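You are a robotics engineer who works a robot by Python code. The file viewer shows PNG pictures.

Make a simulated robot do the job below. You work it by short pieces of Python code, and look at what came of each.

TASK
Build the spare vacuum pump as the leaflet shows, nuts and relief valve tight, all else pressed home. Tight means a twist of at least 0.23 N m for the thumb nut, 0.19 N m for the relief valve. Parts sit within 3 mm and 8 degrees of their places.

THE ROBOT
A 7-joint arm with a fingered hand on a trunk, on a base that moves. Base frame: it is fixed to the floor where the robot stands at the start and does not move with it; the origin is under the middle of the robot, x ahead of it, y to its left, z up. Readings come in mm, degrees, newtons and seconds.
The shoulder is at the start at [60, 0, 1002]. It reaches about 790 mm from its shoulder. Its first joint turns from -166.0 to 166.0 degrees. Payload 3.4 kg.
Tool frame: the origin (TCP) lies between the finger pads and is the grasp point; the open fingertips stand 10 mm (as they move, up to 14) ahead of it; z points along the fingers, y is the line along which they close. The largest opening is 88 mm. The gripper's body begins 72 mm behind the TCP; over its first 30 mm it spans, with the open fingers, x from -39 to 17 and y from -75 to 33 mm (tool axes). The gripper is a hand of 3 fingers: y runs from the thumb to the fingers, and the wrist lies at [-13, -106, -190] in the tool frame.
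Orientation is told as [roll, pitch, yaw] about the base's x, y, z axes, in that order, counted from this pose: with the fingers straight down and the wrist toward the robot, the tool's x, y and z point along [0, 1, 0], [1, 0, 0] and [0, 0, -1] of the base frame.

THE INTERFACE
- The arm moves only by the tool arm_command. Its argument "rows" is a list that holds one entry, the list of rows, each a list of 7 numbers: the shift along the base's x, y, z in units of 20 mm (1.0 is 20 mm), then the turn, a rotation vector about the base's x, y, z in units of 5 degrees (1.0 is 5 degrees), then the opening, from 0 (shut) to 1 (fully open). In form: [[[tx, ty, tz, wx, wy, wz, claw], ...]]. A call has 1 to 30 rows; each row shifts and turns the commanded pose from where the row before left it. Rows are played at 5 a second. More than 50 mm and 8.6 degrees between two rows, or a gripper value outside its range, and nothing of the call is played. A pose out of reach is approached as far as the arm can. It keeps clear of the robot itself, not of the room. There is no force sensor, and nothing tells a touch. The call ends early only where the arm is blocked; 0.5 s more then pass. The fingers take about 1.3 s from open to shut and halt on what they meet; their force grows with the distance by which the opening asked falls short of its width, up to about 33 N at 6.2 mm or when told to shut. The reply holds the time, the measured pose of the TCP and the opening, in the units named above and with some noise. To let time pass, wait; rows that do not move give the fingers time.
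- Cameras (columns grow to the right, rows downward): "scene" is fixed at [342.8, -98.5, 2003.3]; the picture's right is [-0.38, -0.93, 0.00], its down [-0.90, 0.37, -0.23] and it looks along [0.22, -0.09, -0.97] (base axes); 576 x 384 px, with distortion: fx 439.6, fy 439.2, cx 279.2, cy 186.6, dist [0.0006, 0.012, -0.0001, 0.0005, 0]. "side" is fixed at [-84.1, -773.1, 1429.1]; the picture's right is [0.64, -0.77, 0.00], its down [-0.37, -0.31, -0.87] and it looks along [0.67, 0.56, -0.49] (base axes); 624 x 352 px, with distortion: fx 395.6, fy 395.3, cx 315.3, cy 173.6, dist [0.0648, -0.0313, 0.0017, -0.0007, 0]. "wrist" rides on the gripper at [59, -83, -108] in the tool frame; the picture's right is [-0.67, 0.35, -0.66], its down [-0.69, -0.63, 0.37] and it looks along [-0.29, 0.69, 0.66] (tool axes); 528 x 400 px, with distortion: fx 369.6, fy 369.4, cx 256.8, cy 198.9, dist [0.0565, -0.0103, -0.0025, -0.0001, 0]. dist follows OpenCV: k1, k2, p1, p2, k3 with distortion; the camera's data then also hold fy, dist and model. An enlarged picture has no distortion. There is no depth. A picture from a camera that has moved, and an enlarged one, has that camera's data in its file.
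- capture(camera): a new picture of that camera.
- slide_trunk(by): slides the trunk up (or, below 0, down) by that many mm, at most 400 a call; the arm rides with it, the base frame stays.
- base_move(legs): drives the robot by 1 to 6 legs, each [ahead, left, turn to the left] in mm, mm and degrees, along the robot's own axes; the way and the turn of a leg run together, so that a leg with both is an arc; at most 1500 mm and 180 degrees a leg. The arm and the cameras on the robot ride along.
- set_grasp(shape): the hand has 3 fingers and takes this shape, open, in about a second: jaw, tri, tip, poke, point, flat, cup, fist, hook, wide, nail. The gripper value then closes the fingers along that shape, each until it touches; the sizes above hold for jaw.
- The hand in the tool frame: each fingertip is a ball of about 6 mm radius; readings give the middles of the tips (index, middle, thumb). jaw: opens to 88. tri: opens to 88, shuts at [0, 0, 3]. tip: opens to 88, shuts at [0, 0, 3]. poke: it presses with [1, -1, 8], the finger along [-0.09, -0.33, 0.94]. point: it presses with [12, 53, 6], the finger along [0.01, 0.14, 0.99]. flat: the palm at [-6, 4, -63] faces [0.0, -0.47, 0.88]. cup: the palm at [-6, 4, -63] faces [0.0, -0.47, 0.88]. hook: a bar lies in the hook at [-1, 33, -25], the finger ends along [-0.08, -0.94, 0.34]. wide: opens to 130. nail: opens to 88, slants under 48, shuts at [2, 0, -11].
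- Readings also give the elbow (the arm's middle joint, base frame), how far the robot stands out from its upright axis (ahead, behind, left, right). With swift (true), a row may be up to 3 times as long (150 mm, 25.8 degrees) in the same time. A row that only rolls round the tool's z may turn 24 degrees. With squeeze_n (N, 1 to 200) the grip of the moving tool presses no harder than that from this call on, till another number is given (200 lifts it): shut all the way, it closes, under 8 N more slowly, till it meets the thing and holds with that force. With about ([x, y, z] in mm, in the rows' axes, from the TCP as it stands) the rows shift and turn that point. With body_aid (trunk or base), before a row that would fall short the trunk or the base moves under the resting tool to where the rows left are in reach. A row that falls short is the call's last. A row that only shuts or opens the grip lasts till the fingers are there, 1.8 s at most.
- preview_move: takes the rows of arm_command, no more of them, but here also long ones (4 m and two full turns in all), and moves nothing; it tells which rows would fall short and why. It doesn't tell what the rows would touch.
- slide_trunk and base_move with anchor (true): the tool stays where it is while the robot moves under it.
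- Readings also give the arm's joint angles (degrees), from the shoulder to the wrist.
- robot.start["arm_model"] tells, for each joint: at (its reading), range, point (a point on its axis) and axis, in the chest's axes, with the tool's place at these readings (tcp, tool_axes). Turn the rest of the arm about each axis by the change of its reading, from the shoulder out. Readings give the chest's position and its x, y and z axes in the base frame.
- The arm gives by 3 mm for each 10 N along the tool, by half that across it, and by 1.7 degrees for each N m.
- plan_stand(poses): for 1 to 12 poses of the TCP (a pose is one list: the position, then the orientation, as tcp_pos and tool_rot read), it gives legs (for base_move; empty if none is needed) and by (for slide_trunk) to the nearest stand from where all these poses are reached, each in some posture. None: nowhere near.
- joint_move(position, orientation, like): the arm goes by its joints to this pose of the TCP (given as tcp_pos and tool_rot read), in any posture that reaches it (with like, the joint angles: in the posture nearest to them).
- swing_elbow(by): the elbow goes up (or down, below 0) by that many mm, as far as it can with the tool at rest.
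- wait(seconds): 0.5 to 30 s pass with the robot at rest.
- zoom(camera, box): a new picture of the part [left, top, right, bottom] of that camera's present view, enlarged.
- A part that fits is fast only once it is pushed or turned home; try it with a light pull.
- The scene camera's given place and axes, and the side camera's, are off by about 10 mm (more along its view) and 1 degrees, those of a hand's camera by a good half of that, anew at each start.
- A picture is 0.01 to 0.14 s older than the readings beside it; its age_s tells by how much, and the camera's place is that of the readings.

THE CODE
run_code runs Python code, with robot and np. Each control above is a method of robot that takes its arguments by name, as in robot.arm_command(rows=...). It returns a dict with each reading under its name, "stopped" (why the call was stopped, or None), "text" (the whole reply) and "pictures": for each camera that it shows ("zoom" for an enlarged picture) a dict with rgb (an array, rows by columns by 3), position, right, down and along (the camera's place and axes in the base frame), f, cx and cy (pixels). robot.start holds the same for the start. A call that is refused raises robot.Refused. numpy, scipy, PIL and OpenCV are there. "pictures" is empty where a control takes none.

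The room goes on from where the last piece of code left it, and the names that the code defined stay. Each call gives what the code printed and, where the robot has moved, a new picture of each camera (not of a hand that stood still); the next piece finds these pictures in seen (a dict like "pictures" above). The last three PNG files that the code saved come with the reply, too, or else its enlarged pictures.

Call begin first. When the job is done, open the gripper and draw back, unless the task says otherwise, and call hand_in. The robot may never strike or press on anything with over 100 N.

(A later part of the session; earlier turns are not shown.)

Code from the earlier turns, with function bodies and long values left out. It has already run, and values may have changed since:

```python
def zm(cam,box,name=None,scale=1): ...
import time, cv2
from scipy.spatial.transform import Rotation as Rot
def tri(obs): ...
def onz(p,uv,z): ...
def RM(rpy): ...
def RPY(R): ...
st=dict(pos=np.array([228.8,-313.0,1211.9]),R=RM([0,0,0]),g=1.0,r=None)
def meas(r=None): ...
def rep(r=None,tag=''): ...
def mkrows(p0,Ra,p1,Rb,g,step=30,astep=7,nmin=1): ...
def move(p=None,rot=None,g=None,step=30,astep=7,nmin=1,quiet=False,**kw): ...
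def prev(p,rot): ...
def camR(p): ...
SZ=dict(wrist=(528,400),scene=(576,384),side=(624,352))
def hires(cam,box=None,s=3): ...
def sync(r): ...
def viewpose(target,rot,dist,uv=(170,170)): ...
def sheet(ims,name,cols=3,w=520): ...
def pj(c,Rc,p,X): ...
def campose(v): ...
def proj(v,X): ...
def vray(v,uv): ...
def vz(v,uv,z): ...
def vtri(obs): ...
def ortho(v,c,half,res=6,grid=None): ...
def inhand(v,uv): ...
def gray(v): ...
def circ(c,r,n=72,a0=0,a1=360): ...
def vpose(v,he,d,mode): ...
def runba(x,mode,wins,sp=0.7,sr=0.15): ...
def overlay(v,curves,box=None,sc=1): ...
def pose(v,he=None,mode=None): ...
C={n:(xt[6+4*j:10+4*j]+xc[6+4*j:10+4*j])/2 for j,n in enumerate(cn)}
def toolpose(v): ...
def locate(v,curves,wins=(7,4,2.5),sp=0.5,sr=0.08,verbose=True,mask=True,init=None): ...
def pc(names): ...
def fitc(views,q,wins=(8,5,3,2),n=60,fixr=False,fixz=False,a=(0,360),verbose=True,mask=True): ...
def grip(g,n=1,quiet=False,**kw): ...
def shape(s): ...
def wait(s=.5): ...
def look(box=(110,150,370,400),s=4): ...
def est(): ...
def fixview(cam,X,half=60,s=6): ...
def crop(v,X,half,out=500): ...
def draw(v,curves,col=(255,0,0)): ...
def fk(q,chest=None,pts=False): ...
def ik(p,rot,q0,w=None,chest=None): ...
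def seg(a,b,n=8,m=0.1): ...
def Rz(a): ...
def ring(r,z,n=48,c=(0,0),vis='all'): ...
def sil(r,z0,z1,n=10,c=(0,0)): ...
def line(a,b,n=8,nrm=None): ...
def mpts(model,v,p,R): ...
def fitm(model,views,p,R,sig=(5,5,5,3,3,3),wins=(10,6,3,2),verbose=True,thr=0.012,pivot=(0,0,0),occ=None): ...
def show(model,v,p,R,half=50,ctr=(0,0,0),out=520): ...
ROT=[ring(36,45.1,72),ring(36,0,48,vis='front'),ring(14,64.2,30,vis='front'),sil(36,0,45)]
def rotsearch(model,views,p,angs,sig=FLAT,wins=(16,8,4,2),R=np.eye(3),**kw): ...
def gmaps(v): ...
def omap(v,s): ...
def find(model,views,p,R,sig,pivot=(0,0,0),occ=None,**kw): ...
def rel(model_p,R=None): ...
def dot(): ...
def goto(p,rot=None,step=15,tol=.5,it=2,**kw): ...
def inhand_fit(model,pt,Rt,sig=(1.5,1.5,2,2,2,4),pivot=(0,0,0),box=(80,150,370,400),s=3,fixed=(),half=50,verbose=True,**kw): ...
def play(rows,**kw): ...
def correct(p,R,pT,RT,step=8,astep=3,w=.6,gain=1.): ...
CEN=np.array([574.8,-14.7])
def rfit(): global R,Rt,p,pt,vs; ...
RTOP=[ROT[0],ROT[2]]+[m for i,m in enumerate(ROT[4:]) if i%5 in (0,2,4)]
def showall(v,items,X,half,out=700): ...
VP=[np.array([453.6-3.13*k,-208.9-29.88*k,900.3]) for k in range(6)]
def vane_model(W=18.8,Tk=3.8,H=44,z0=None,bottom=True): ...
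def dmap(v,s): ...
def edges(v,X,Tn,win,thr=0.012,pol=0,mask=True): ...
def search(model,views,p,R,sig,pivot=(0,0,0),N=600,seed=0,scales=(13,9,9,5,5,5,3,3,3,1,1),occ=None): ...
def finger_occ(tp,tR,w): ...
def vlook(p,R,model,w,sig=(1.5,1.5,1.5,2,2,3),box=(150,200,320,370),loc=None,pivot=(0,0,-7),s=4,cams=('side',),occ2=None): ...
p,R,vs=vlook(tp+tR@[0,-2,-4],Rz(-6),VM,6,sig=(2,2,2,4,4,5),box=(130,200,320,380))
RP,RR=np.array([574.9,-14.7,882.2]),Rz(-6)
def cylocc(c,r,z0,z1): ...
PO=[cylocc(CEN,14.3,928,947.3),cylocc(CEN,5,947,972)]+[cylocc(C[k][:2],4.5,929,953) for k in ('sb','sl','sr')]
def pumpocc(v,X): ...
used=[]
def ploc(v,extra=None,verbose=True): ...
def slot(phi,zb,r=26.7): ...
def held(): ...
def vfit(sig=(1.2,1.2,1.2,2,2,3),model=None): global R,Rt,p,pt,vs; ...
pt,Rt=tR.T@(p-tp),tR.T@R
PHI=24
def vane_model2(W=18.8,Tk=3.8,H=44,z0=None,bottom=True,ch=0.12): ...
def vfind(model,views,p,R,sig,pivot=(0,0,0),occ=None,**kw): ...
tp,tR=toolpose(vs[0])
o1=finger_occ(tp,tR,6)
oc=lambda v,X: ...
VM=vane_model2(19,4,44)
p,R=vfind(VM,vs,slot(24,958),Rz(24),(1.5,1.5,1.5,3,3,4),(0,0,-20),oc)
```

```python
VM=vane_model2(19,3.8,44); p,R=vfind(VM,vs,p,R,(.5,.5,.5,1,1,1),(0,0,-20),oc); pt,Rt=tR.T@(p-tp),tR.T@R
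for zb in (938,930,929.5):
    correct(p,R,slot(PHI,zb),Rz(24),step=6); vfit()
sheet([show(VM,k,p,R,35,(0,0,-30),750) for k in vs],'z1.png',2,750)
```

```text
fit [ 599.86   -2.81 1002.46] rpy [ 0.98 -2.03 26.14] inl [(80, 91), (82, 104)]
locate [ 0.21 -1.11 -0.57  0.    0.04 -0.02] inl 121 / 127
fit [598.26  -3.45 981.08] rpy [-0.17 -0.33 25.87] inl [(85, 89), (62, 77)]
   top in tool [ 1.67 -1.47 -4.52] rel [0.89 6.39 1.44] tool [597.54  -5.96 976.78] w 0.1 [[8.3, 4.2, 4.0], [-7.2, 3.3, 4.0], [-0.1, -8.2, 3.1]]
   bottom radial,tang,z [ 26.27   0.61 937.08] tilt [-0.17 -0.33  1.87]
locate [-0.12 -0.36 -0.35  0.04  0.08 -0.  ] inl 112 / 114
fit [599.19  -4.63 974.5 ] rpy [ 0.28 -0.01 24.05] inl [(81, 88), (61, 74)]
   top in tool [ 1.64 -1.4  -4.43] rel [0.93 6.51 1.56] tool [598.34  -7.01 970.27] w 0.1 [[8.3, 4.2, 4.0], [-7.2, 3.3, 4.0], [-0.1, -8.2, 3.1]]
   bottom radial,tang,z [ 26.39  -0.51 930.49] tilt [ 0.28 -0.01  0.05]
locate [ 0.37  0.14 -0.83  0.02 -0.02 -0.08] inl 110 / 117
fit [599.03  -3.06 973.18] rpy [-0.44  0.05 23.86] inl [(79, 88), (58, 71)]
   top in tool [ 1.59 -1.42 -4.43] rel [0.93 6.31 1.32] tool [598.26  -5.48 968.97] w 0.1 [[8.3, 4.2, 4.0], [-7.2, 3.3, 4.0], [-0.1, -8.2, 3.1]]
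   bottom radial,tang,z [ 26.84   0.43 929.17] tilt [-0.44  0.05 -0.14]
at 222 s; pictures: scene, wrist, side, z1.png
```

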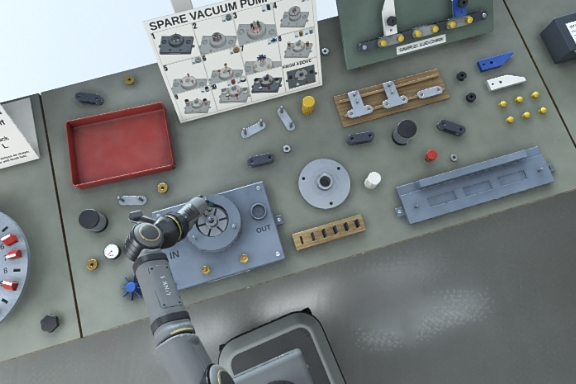

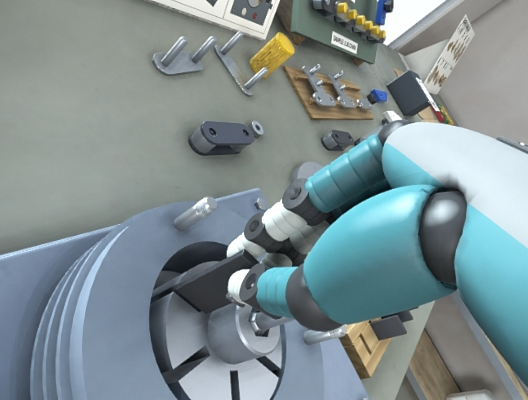

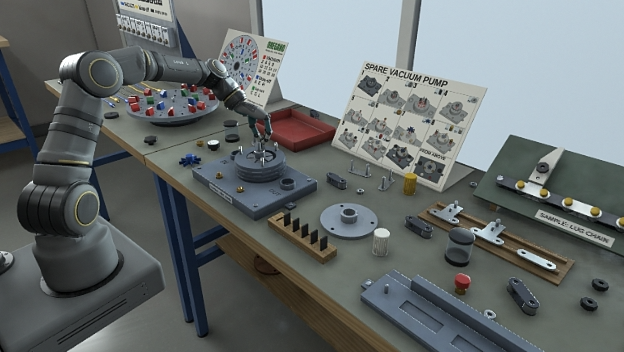

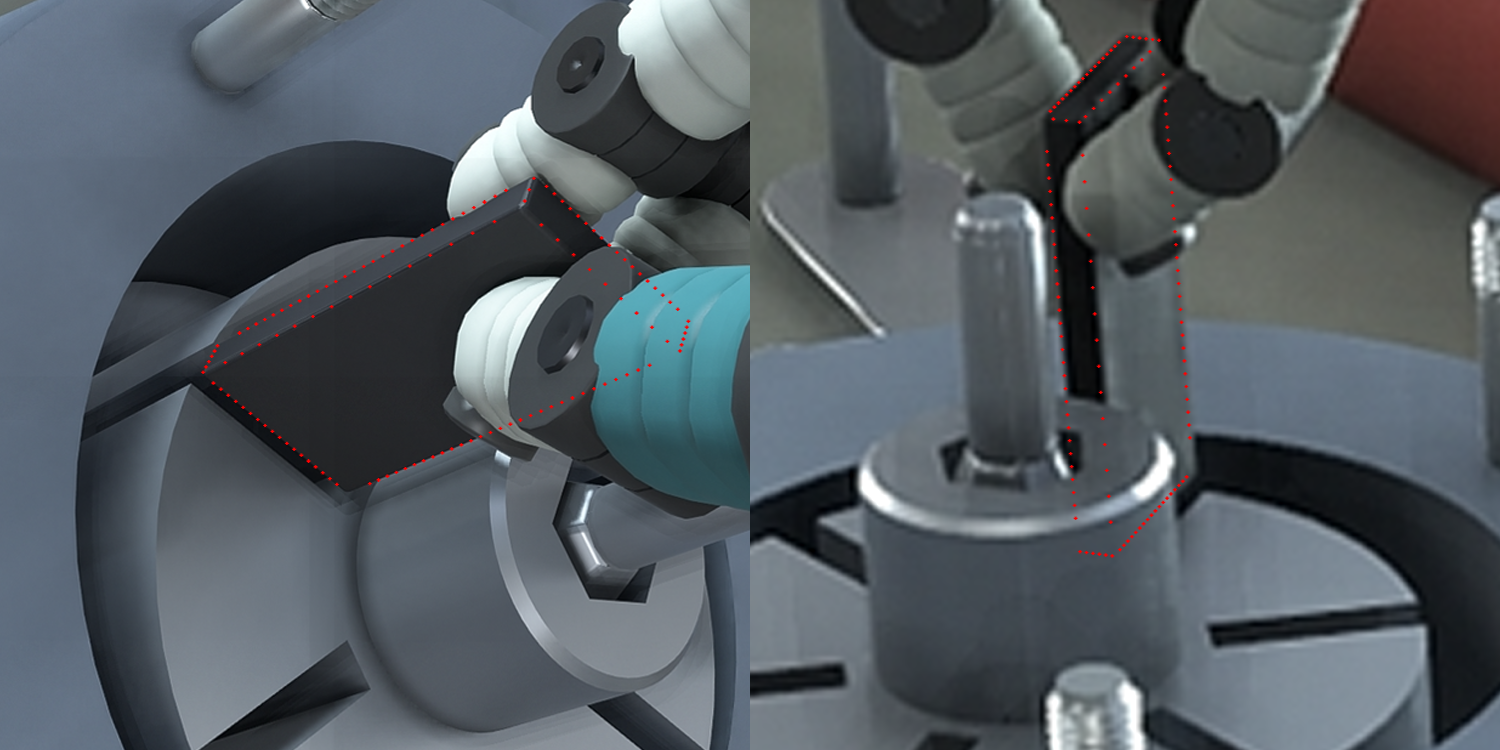

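```python
def ubot(): 
    b=p+R@[0,0,-44]; return Rz(PHI).T@(b-[*CEN,0])
def nudge(zb,r=27.0,gain=.8,step=2,w=.6):
    u=ubot(); move(st['pos']+Rz(PHI)@[gain*(r-u[0]),-gain*u[1],zb-u[2]],step=step,quiet=True); wait(w)
def inslot(v,X):
    cam=campose(v)[0]; return X[:,2]<927.6
_po=pumpocc
def pumpocc2(v,X): return _po(v,X)|inslot(v,X)
def vfit(sig=(1.2,1.2,1.2,2,2,3),model=None):
    global p,R,pt,Rt,vs
    p,R=held(); p,R,vs=vlook(p,R,model or VM,6,sig=sig,box=(70,190,330,400),loc=ploc,occ2=pumpocc2,pivot=(0,0,-20))
    tp,tR=toolpose(vs[0]); pt,Rt=tR.T@(p-tp),tR.T@R
    print('   bottom radial,tang,z',ubot(),'tilt',Rot.from_matrix(Rz(PHI if abs(R[:,0]@Rz(PHI)[:,0]-1)<1 else PHI+180).T@R).as_euler('xyz',degrees=True))
nudge(924.5); vfit(); rep()
sheet([show(VM,k,p,R,35,(0,0,-30),750) for k in vs],'z1.png',2,750)
```

```text
locate [ 0.07 -0.08 -0.81  0.01  0.05 -0.03] inl 95 / 97
fit [600.08  -3.33 968.45] rpy [-0.    0.28 22.87] inl [(54, 63), (58, 61)]
   top in tool [ 1.77 -1.11 -4.88] rel [0.57 6.8  0.32] tool [599.02  -5.59 963.76] w 0.1 [[8.3, 4.2, 4.0], [-7.2, 3.3, 4.0], [1.0, -8.6, 2.3]]
   bottom radial,tang,z [ 27.51   0.11 924.44] tilt [-0.    0.28 -1.13]
 t 224.1 pos [599.   -5.7 964.4] rot [-0.8, -6.7, -67.2] err [-2.57 -0.44 -1.19] [0.13 0.05 0.19] w 0.1 J [-33, 32, -28, 80, -32, 65, 90] stop None
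at 224 s; pictures: scene, wrist, side, z1.png
```

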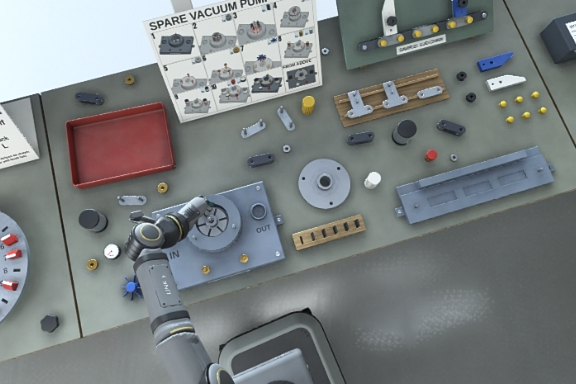

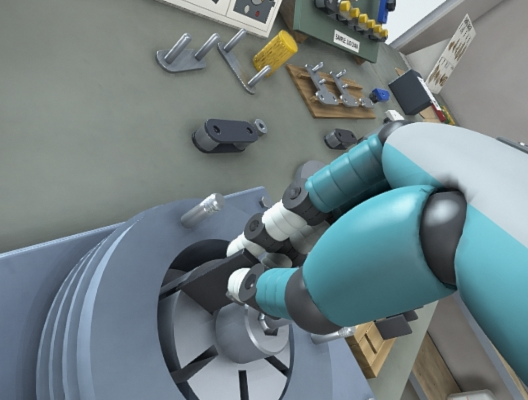

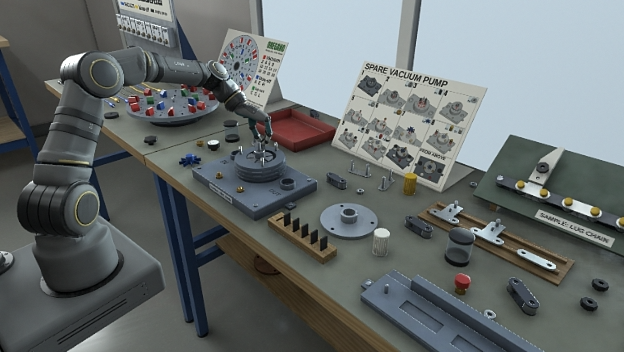

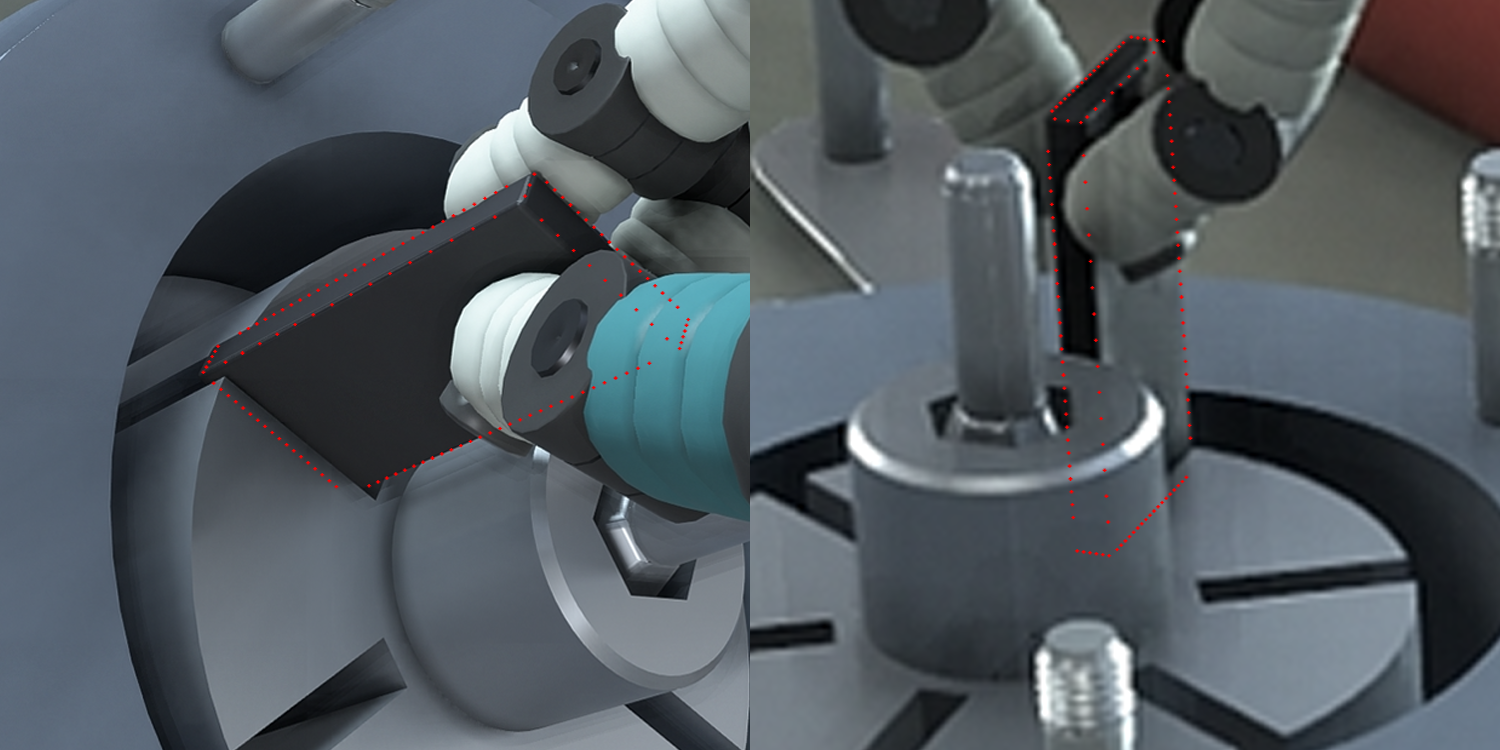

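```python
nudge(913,r=26.6,step=3); vfit(); ims=[show(VM,k,p,R,35,(0,0,-20),520) for k in vs]
grip(.16); wait(1)
v=look((70,190,330,400),4); d=fixview('side',[*CEN,945],60)
ims+=[crop(v,slot(PHI,883),45,520)['rgb'],crop(d,slot(PHI,883),45,520)['rgb']]
sheet(ims,'z1.png',2,600)
```

```text
locate [-0.17  0.31 -0.02 -0.02  0.   -0.05] inl 76 / 79
fit [599.77  -4.21 957.2 ] rpy [-0.2   0.64 22.56] inl [(36, 45), (35, 41)]
   top in tool [ 1.82 -1.22 -4.77] rel [0.16 6.56 0.01] tool [598.71  -6.58 952.63] w 0.1 [[8.3, 4.2, 4.0], [-7.2, 3.3, 4.0], [1.0, -8.6, 2.3]]
   bottom radial,tang,z [ 26.59  -0.72 913.19] tilt [-0.2   0.64 -1.44]
grip 0.16 w 15.5 [[8.0, 12.8, 3.2], [-6.9, 13.1, 4.0], [0.3, -13.7, 1.4]]
at 228 s; pictures: scene, wrist, side, z1.png
```

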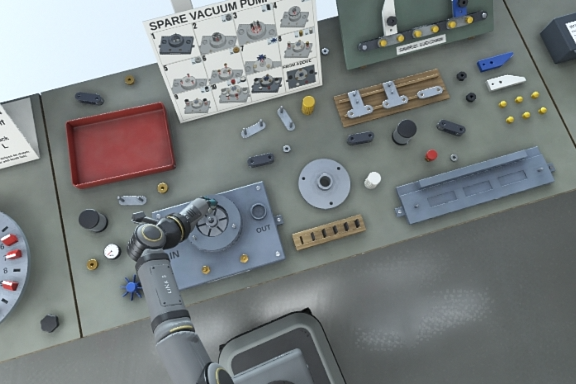

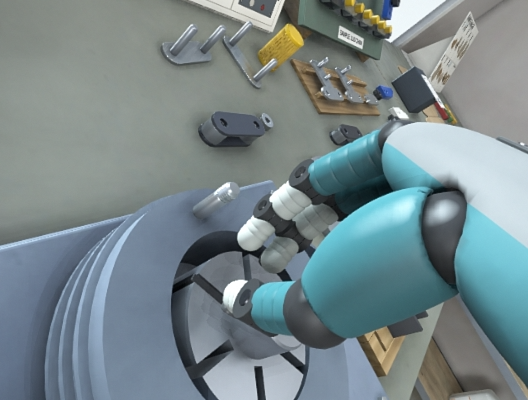

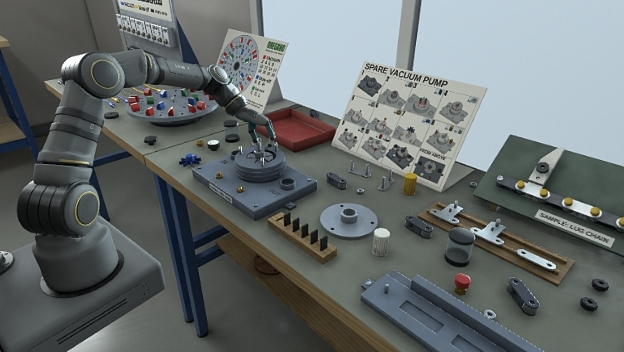

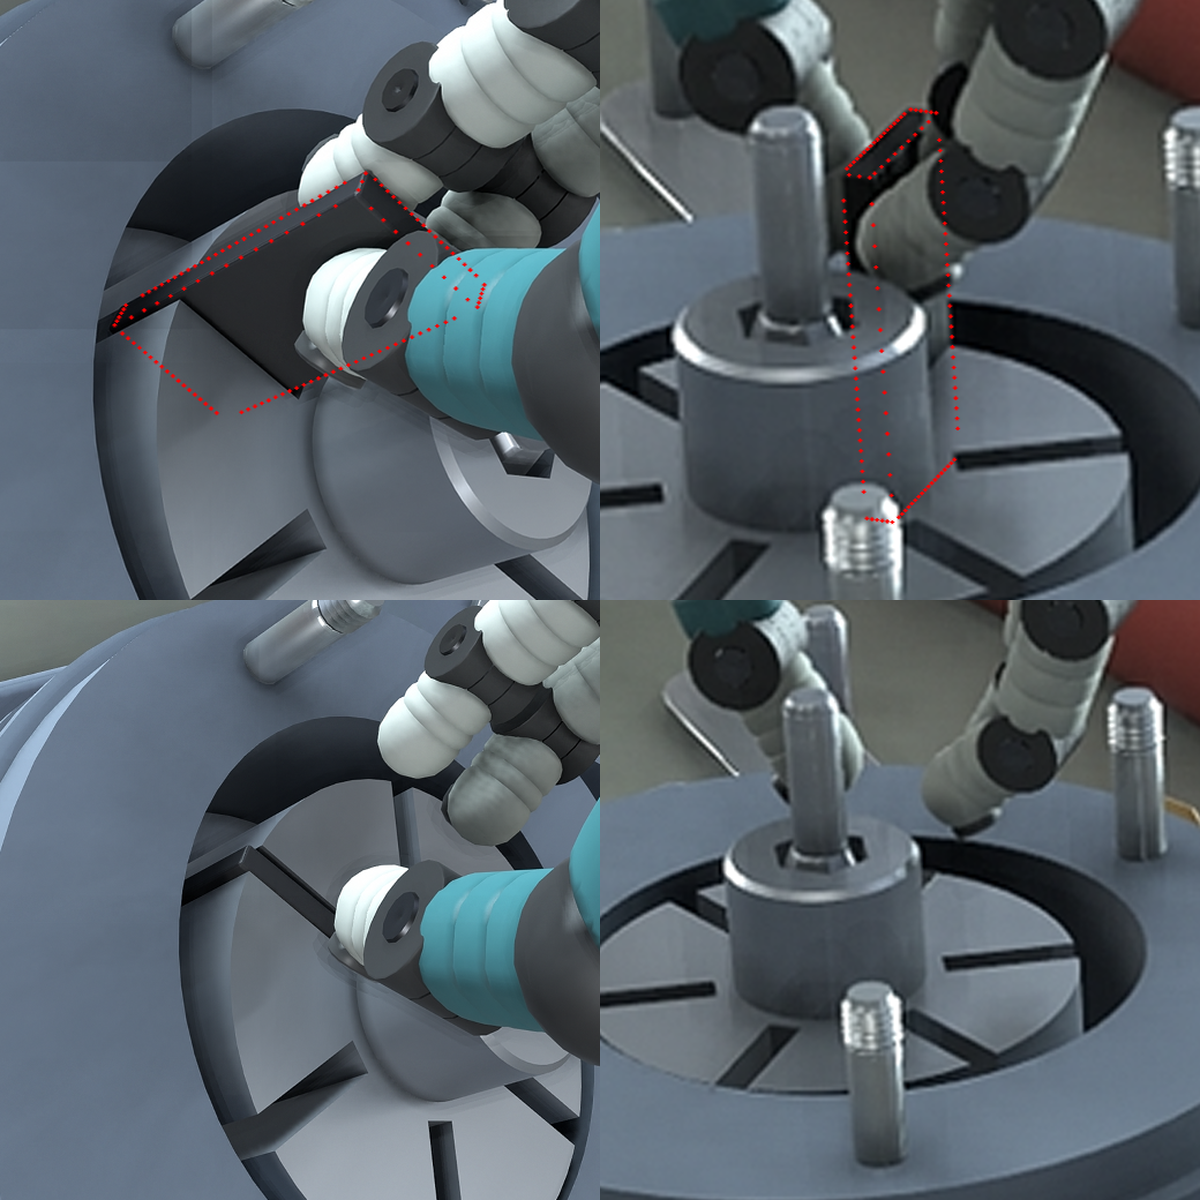

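```python
move(st['pos']+[0,0,45],step=15,quiet=True); move([560,10,1020],[0,0,-66],step=20); wait()
used.append(24)
v=look((20,120,290,400),5); ploc(v); d=fixview('side',[*CEN,935],50); s_=fixview('scene',[*CEN,935],50)
sheet([ortho(v,[*slot(24,0)[:2],927.3],22,16,5),crop(v,slot(24,883),25,700)],'z1.png',2,700)
```

```text
t 230.7 pos [ 556.9    9.8 1018.8] rot [0.1, -0.1, -65.8] err [-3.1 -0.2 -1.2] [-0.05 -0.13  0.2 ] w 15.6 J [-34, 19, -26, 84, -29, 71, 84] stop None
locate [-0.2  -0.25 -0.23  0.04 -0.03 -0.03] inl 308 / 342
at 231 s; pictures: scene, wrist, side, z1.png
```

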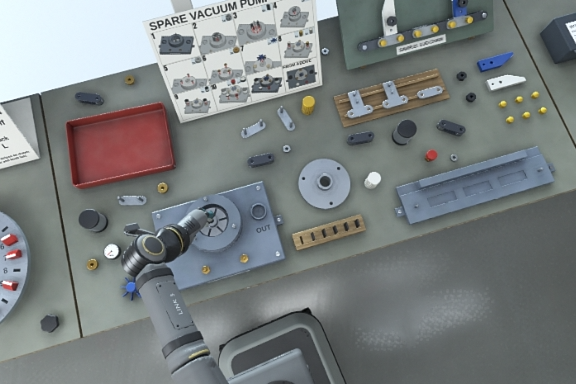

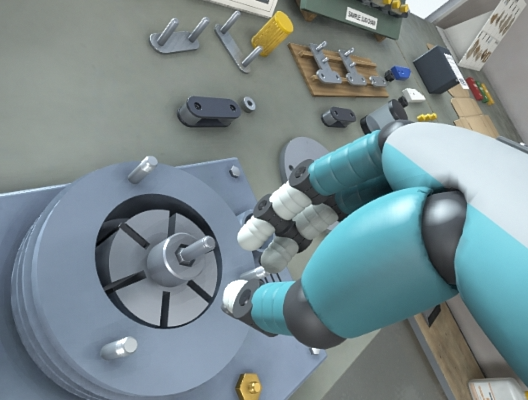

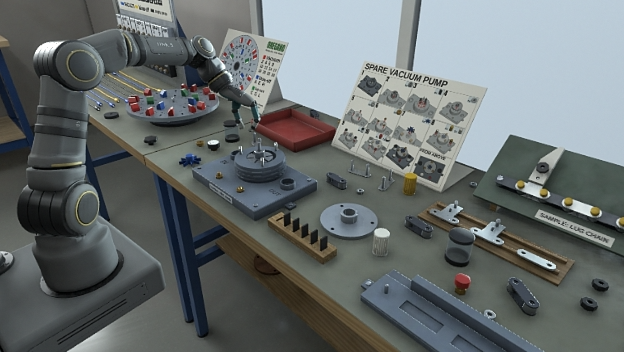

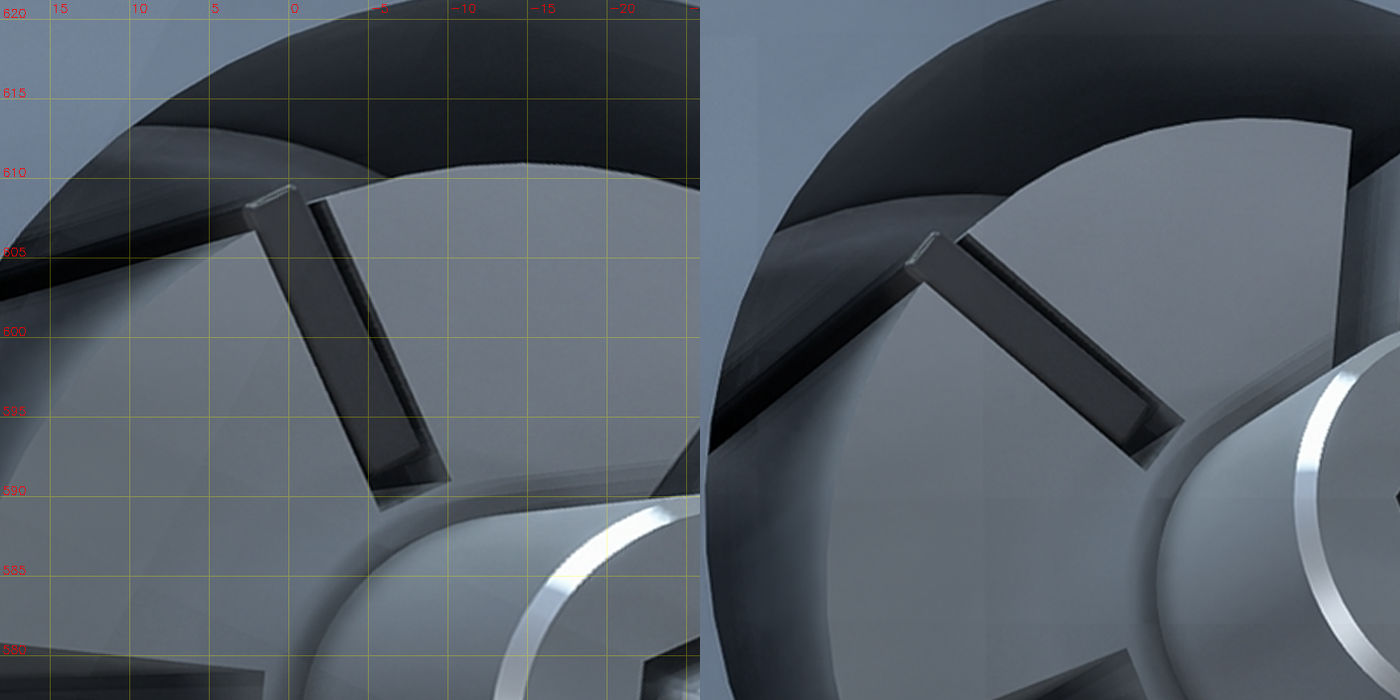

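```python
VR=vane_model2(19,3.8,44,z0=28,bottom=False)
def pickvane(k):
    global p,R,pt,Rt,vs
    move([*st['pos'][:2],max(st['pos'][2],1015)],step=20,quiet=True)
    move([*VP[k][:2],1000],[0,0,-96],step=30,quiet=True); move(VP[k]+[0,0,45],step=20,quiet=True); wait()
    v=look((90,220,300,400),4); d=fixview('side',VP[k],45); oc=finger_occ(*toolpose(v),13)
    p,R=vfind(VR,[v,d],VP[k],Rz(-6),(1,1,.7,1,1,1),(0,0,-7),oc)
    if np.linalg.norm(p-VP[k])>2.5: sheet([show(VR,q,p,R,35,(0,0,-12),520) for q in (v,d)],'z1.png',2,520); raise RuntimeError('vane not there')
    g=(p+VP[k])/2
    goto(g+[0,-.5,12],step=12,it=1); goto(g+[0,-.5,-4.3],step=6,it=1,tol=.8)
    grip(0,squeeze_n=6); wait()
    move(st['pos']+[0,0,21],step=3,quiet=True); move(st['pos']+[0,0,30],step=10,quiet=True); wait()
    tp,tR=est(); p,R,vs=vlook(tp+tR@[1,-1,-4],Rz(-6)@Rot.from_euler('x',3,degrees=True).as_matrix(),VM,6,sig=(2,2,2,4,4,5),box=(130,200,320,380),pivot=(0,0,-7))
    tp,tR=toolpose(vs[0]); pt,Rt=tR.T@(p-tp),tR.T@R
def overslot(phi,yaw):
    global PHI,p,R,RT
    PHI=phi; RT=Rz(yaw+90)
    move(st['pos']*[1,1,0]+[0,0,1030],step=25,quiet=True); move([*slot(PHI,0)[:2],1030],[0,0,yaw],step=25); wait()
    p,R=held(); correct(p,R,slot(PHI,955,27),RT); vfit(sig=(2,2,2,3,3,4))
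pickvane(1); ims=[show(VM,k,p,R,35,(0,0,-20),520) for k in vs]
overslot(204,-66); ims+=[show(VM,k,p,R,40,(0,0,-30),520) for k in vs]
sheet(ims,'z1.png',2,600)
```

```text
fit [ 449.71 -237.92  900.62] rpy [ 0.27 -0.06 -6.41] inl [(68, 77), (78, 81)]
goto [ 450.09 -238.85  912.46] at [ 449.72 -239.13  912.16] [  0.22   0.25 -96.05] cmd [ 451.66 -236.98  913.79] w 15.6 J [-17, 20, -43, 108, -29, 49, 91]
goto [ 450.09 -238.85  896.16] at [ 449.99 -239.71  897.18] [  0.2    0.22 -96.07] cmd [ 452.71 -238.28  897.17] w 16.5 J [-16, 22, -42, 108, -28, 47, 92]
grip 0 w 1.7 [[6.8, 6.0, 3.3], [-7.6, 4.5, 2.9], [-0.1, -7.9, 2.3]]
fit [ 449.   -238.95  949.74] rpy [ 4.39  0.39 -7.04] inl [(73, 86), (63, 80)]
   top in tool [-0.81  0.1  -3.12] rel [-0.61  4.14 -0.98] tool [ 449.84 -238.92  946.62] w 1.0 [[6.6, 5.3, 3.3], [-7.6, 4.5, 2.9], [-0.8, -8.6, 1.4]]
 t 250.7 pos [ 547.   -25.3 1026.6] rot [0.1, 0.3, -65.9] err [-3.41  0.26 -3.4 ] [0.31 0.03 0.1 ] w 0.5 J [-33, 16, -28, 88, -29, 69, 80] stop None
locate [-0.2   0.5  -0.01 -0.07  0.03  0.05] inl 206 / 223
fit [ 551.45  -24.77 1002.33] rpy [-0.9   0.09 24.26] inl [(76, 88), (66, 102)]
   top in tool [ 0.06 -0.85 -4.01] rel [-0.8   3.56 -0.91] tool [551.93 -25.83 998.39] w 0.5 [[8.7, 5.0, 2.6], [-7.6, 4.5, 2.9], [0.2, -8.3, 2.2]]
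   bottom radial,tang,z [ 25.49   0.4  958.33] tilt [-0.9   0.09  0.26]
at 253 s; pictures: scene, wrist, side, z1.png
```

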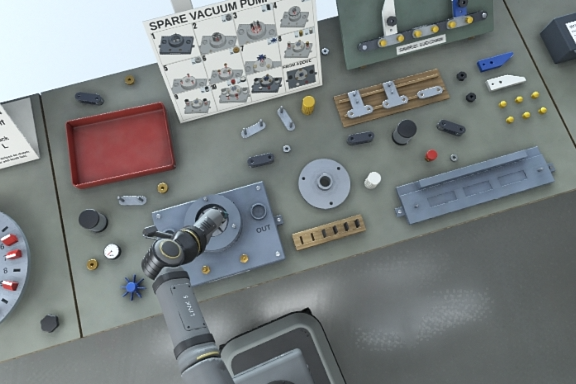

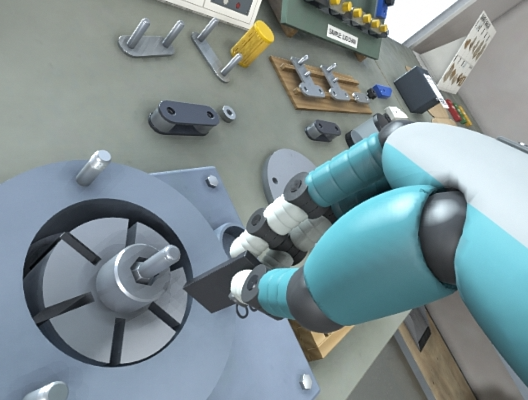

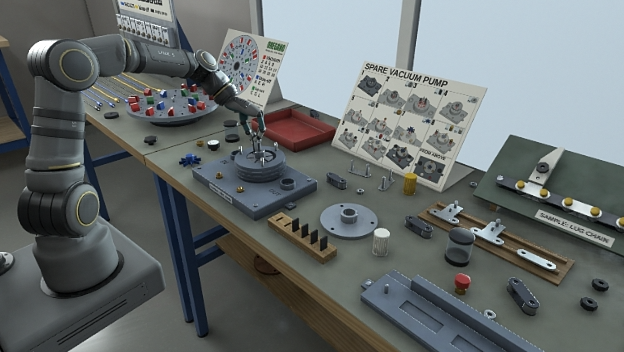

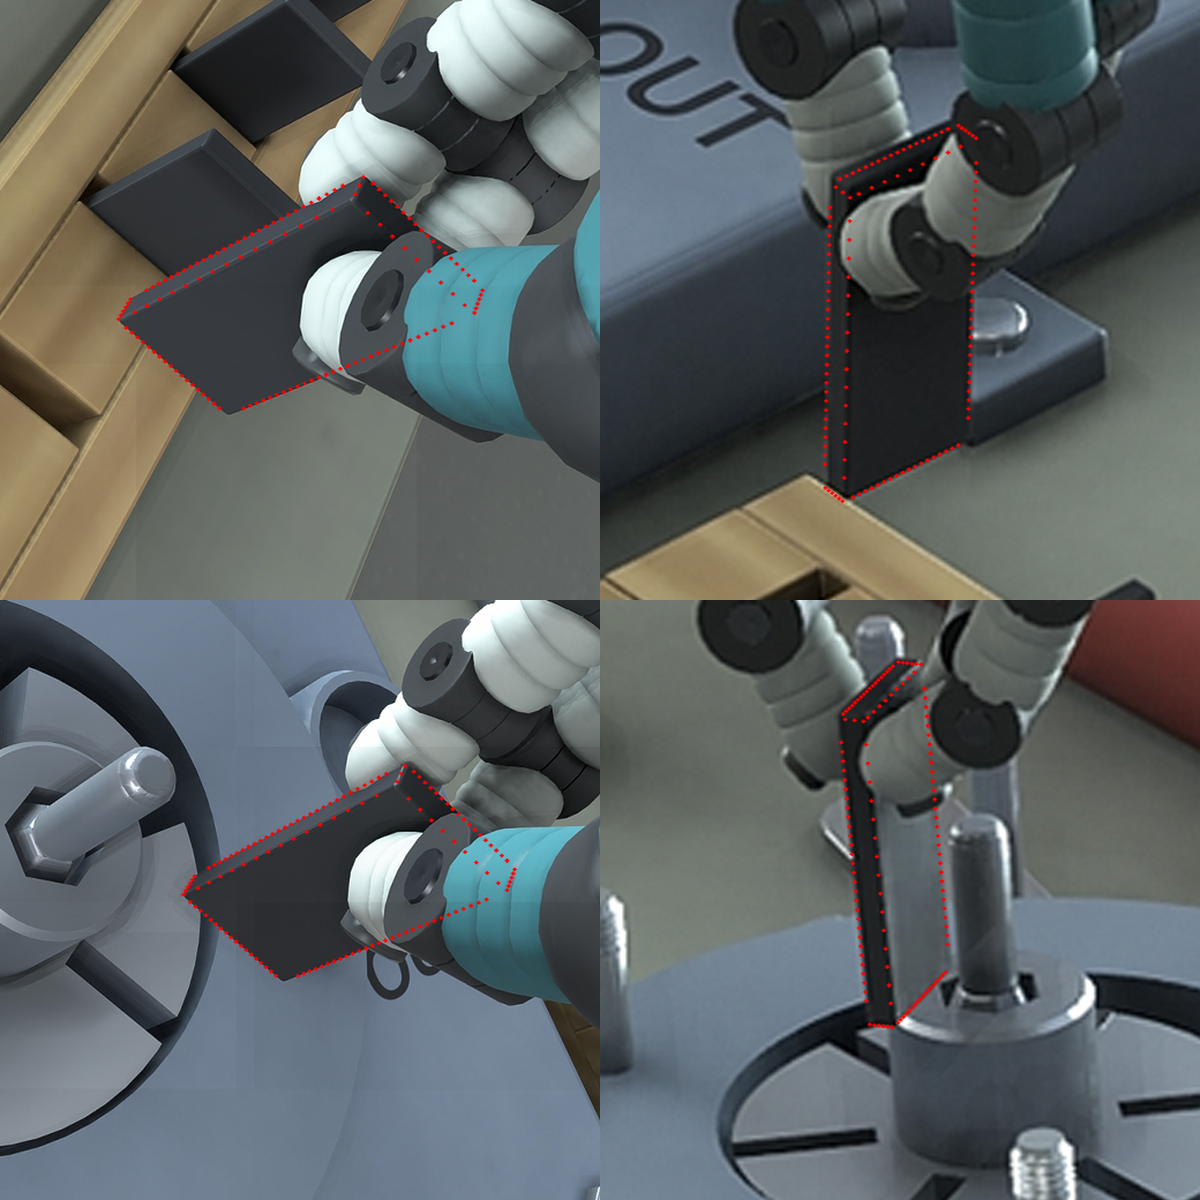

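```python
def insertvane():
    global ims
    correct(p,R,slot(PHI,937,27.1),RT,step=6); vfit()
    correct(p,R,slot(PHI,930.5,27),RT,step=6); vfit()
    for i in range(4):
        u=ubot()
        if abs(u[1])<.4 and 26.4<u[0]<27.5: break
        nudge(930,r=26.9,gain=.7); vfit()
    z0=pt[2]; ims=[show(VM,k,p,R,35,(0,0,-30),520) for k in vs]
    nudge(924.5,r=26.9,gain=.6); vfit(); ims+=[show(VM,k,p,R,35,(0,0,-30),520) for k in vs]
    u=ubot()
    if u[2]>925.8 or abs(pt[2]-z0)>1.2 or abs(u[1])>1.2:
        sheet(ims,'z1.png',2,600); raise RuntimeError('not in')
    finishvane()
def finishvane():
    global ims
    nudge(913.5,r=26.4,step=3); vfit()
    u=ubot()
    if u[2]>916 or abs(u[1])>2: 
        ims=[show(VM,k,p,R,35,(0,0,-30),520) for k in vs]; sheet(ims,'z1.png',2,600); raise RuntimeError('not down')
    grip(.16); wait(.7); used.append(PHI)
    yaw=RPY(st['R'])[2]
    move(st['pos']+[0,0,45],step=15,quiet=True); move([*(CEN+Rz(yaw)[:2,:2]@[-25,-5]),1020],[0,0,yaw],step=20); wait()
    v=look((20,120,290,400),4); ploc(v)
    sheet(ims[-2:]+[ortho(v,[*CEN,927.3],45,6),fixview('side',[*CEN,935],45)],'z1.png',2,600)
insertvane()
```

```text
locate [ 0.22 -0.12 -0.48  0.03  0.03  0.03] inl 180 / 197
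fit [550.39 -25.59 979.86] rpy [-0.01  0.38 23.84] inl [(78, 87), (80, 113)]
   top in tool [ 0.19 -1.05 -4.33] rel [-0.78  3.55 -0.81] tool [550.79 -26.86 975.6 ] w 0.5 [[8.7, 5.0, 2.6], [-7.6, 4.5, 2.9], [0.2, -8.3, 2.2]]
   bottom radial,tang,z [ 27.02   0.03 935.86] tilt [-0.01  0.38 -0.16]
locate [-0.11 -0.29 -0.06  0.01  0.01  0.09] inl 170 / 186
fit [550.56 -25.48 974.62] rpy [-0.12 -0.   23.17] inl [(78, 86), (78, 104)]
   top in tool [ 0.61 -1.08 -4.42] rel [-0.92  3.53 -1.87] tool [550.64 -26.95 970.27] w 0.3 [[8.7, 5.0, 2.6], [-7.6, 4.5, 2.9], [0.2, -8.3, 2.2]]
   bottom radial,tang,z [ 26.53   0.08 930.61] tilt [-0.12 -0.   -0.83]
locate [-0.25 -0.12 -0.38  0.03  0.03  0.08] inl 149 / 174
fit [549.03 -25.31 969.3 ] rpy [-1.19  0.4  23.31] inl [(56, 64), (80, 88)]
   top in tool [ 0.41 -1.17 -4.43] rel [-1.31  2.46 -1.72] tool [549.32 -26.77 964.94] w 0.2 [[8.7, 5.0, 2.6], [-7.6, 4.5, 2.9], [0.2, -8.3, 2.2]]
   bottom radial,tang,z [ 28.17   0.12 925.3 ] tilt [-1.19  0.4  -0.69]
locate [ 0.07  0.4  -0.43 -0.03 -0.01  0.05] inl 130 / 161
fit [550.65 -24.42 957.63] rpy [-1.41  0.33 23.68] inl [(35, 41), (63, 69)]
   top in tool [ 0.45 -1.23 -4.47] rel [-1.27  2.31 -1.35] tool [550.94 -25.95 953.25] w 0.2 [[8.7, 5.0, 2.6], [-7.6, 4.5, 2.9], [0.2, -8.3, 2.2]]
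   bottom radial,tang,z [ 26.26   0.13 913.63] tilt [-1.41  0.33 -0.32]
grip 0.16 w 11.8 [[7.6, 12.9, 3.9], [-6.9, 13.1, 3.7], [-0.1, -13.8, 3.3]]
 t 264.4 pos [ 556.5    6.6 1019.8] rot [0.1, 0.3, -65.0] err [-3.24  0.73 -0.2 ] [0.31 0.04 0.11] w 11.8 J [-34, 19, -26, 84, -29, 70, 83] stop None
locate [ 0.56 -0.54 -0.09 -0.06 -0.07 -0.  ] inl 286 / 316
at 265 s; pictures: scene, wrist, side, z1.png
```

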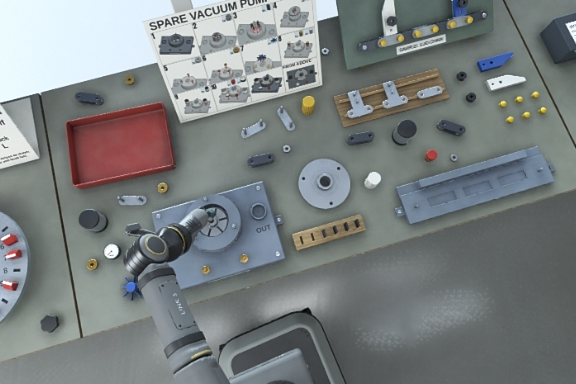

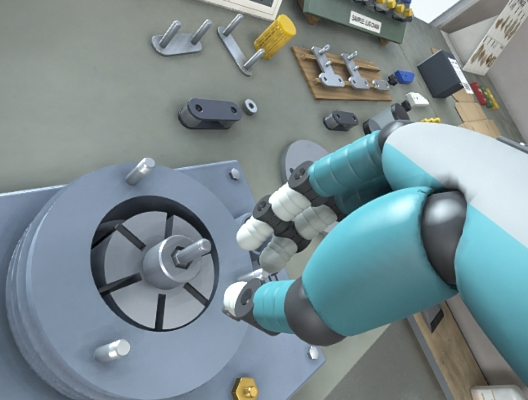

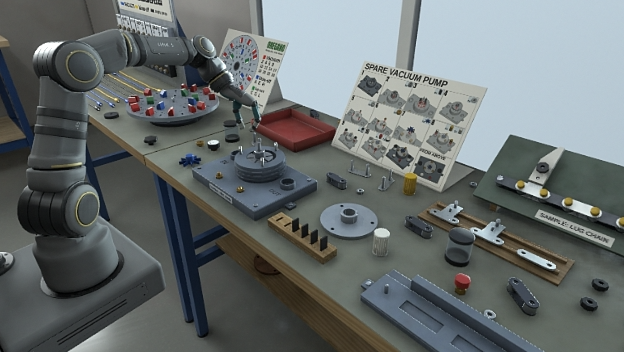

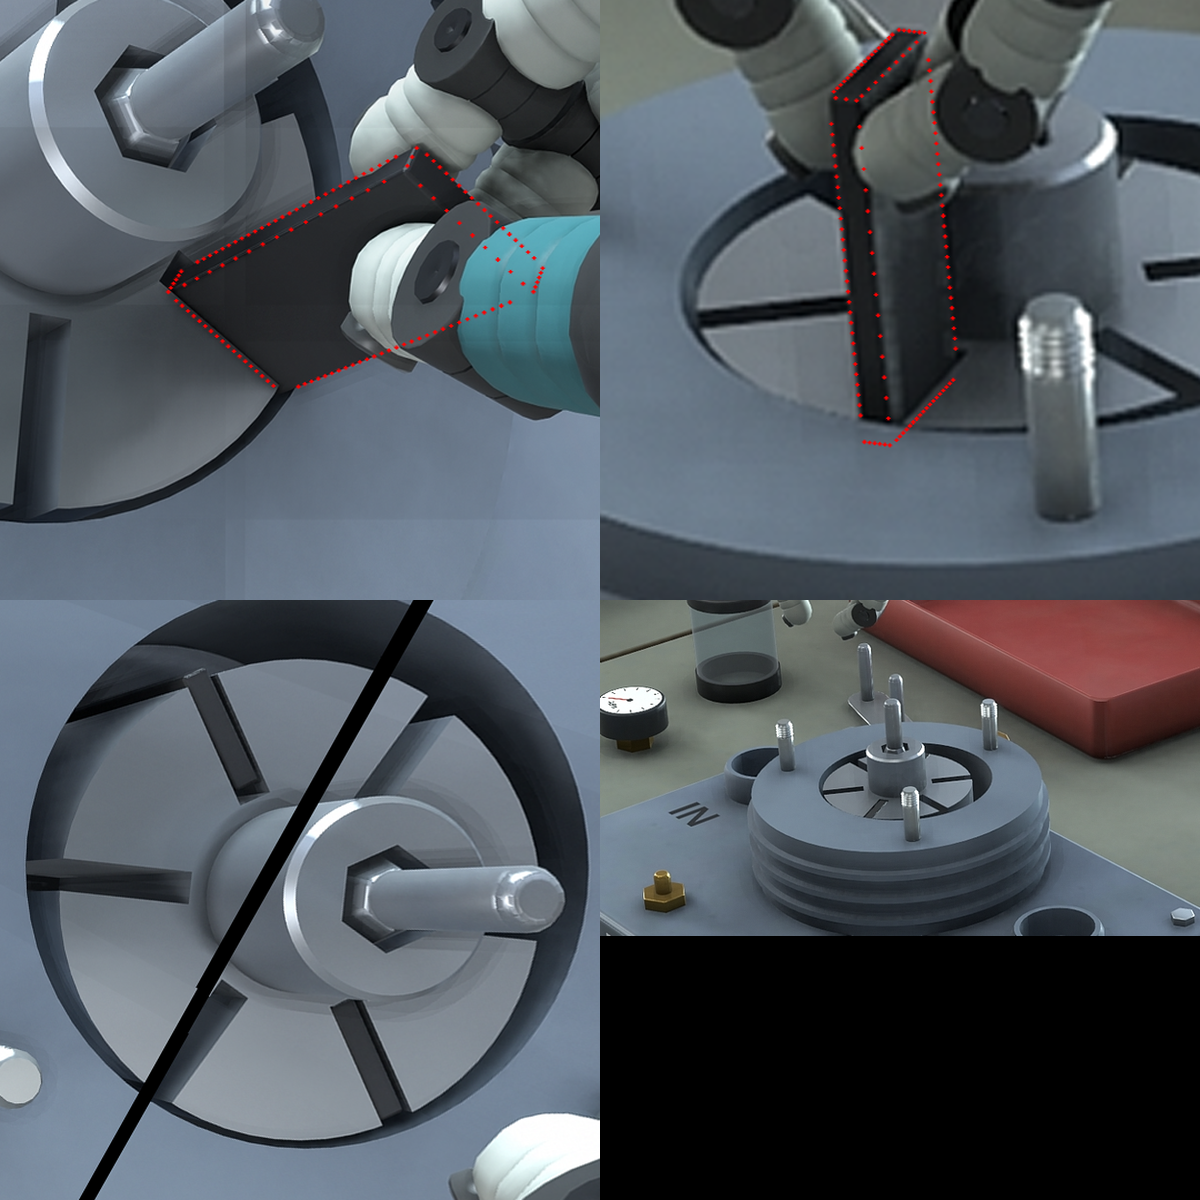

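```python
def hires(cam,box=None,s=3):
    W,H=SZ[cam]; box=box or [0,0,W,H]
    l,t,r_,b=box; tw,th=int(W/s),int(H/s)
    nx=max(1,int(np.ceil((r_-l-5)/(tw-5)))); ny=max(1,int(np.ceil((b-t-5)/(th-5))))
    xs=np.linspace(l,r_-tw,nx) if nx>1 else [(l+r_)/2-tw/2]; ys=np.linspace(t,b-th,ny) if ny>1 else [(t+b)/2-th/2]
    tiles=[]
    for y in ys:
        for x in xs:
            x=min(max(0,x),W-tw); y=min(max(0,y),H-th)
            tiles.append(zm(cam,[round(x),round(y),round(x)+tw,round(y)+th]))
    f=tiles[0]['f']
    x0=min(-p['cx']/p['f'] for p in tiles); x1=max((p['rgb'].shape[1]-1-p['cx'])/p['f'] for p in tiles)
    y0=min(-p['cy']/p['f'] for p in tiles); y1=max((p['rgb'].shape[0]-1-p['cy'])/p['f'] for p in tiles)
    w,h=int((x1-x0)*f)+1,int((y1-y0)*f)+1; cx,cy=-x0*f,-y0*f
    acc=np.zeros((h,w,3),np.float32); wt=np.zeros((h,w),np.float32)
    for p in tiles:
        k=f/p['f']; M=np.array([[k,0,cx-k*p['cx']],[0,k,cy-k*p['cy']]]); hh,ww=p['rgb'].shape[:2]
        m=np.minimum.outer(np.minimum(np.arange(1,hh+1),np.arange(hh,0,-1)),np.minimum(np.arange(1,ww+1),np.arange(ww,0,-1))).astype(np.float32); m=np.minimum(m,40)
        a=cv2.warpAffine(p['rgb'].astype(np.float32),M,(w,h),flags=cv2.INTER_CUBIC,borderMode=cv2.BORDER_REPLICATE)
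        m=cv2.warpAffine(m,M,(w,h)); acc+=a*m[...,None]; wt+=m
    out=dict(tiles[0]); out.update(rgb=np.clip(acc/np.maximum(wt,1e-3)[...,None],0,255).astype(np.uint8),f=f,cx=cx,cy=cy,cam=cam)
    out['tcp'],out['R']=meas(); out['J']=st['r']['joint angles']
    return out
grip(.3); grip(.17)
pickvane(2); overslot(84,-6)
sheet([show(VM,k,p,R,40,(0,0,-30),600) for k in vs],'z1.png',2,600)
```

```text
grip 0.3 w 23.4 [[7.9, 18.8, 4.4], [-7.2, 18.8, 4.3], [-0.2, -18.7, 3.2]]
grip 0.17 w 15.4 [[6.3, 12.8, 3.1], [-7.4, 12.8, 3.2], [0.5, -12.8, 1.4]]
fit [ 446.34 -267.52  900.14] rpy [ 0.12  0.07 -6.57] inl [(69, 79), (62, 81)]
goto [ 446.84 -268.59  912.22] at [ 446.26 -269.17  911.86] [  0.21   0.34 -96.17] cmd [ 448.46 -266.85  912.61] w 15.9 J [-13, 22, -44, 105, -26, 47, 85]
goto [ 446.84 -268.59  895.92] at [ 447.22 -268.7   895.22] [  0.19   0.35 -96.16] cmd [ 449.79 -267.49  896.18] w 15.8 J [-12, 25, -43, 106, -25, 44, 86]
grip 0 w 0.4 [[7.8, 3.6, 3.7], [-7.1, 5.2, 3.1], [-0.1, -9.0, 2.2]]
fit [ 444.76 -266.91  949.01] rpy [ 2.5  -1.63  5.28] inl [(52, 68), (38, 55)]
   top in tool [-2.45  0.11 -2.51] rel [ 1.37  2.28 11.5 ] tool [ 447.22 -267.06  946.51] w 0.4 [[6.5, 2.2, 3.9], [-7.9, 4.8, 3.2], [-0.8, -9.1, 2.4]]
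 t 286.8 pos [ 574.1   10.6 1030.7] rot [0.2, -0.1, -5.9] err [-3.49 -1.25  0.7 ] [ 0.19 -0.12  0.1 ] w 0.4 J [-24, 8, -24, 96, -1, 40, 7] stop None
locate [ 0.43  0.13  0.14 -0.03 -0.02 -0.01] inl 148 / 158
fit [ 577.37   14.01 1001.74] rpy [-0.4   2.82 79.79] inl [(64, 83), (90, 110)]
   top in tool [-0.17 -2.52 -5.83] rel [-1.45  1.91  7.08] tool [580.04  13.25 996.02] w 0.4 [[7.7, 3.1, 4.0], [-7.9, 4.8, 3.2], [-0.1, -8.7, 3.8]]
   bottom radial,tang,z [ 26.64   0.29 957.79] tilt [-0.4   2.82 -4.21]
at 289 s; pictures: scene, wrist, side, z1.png
```

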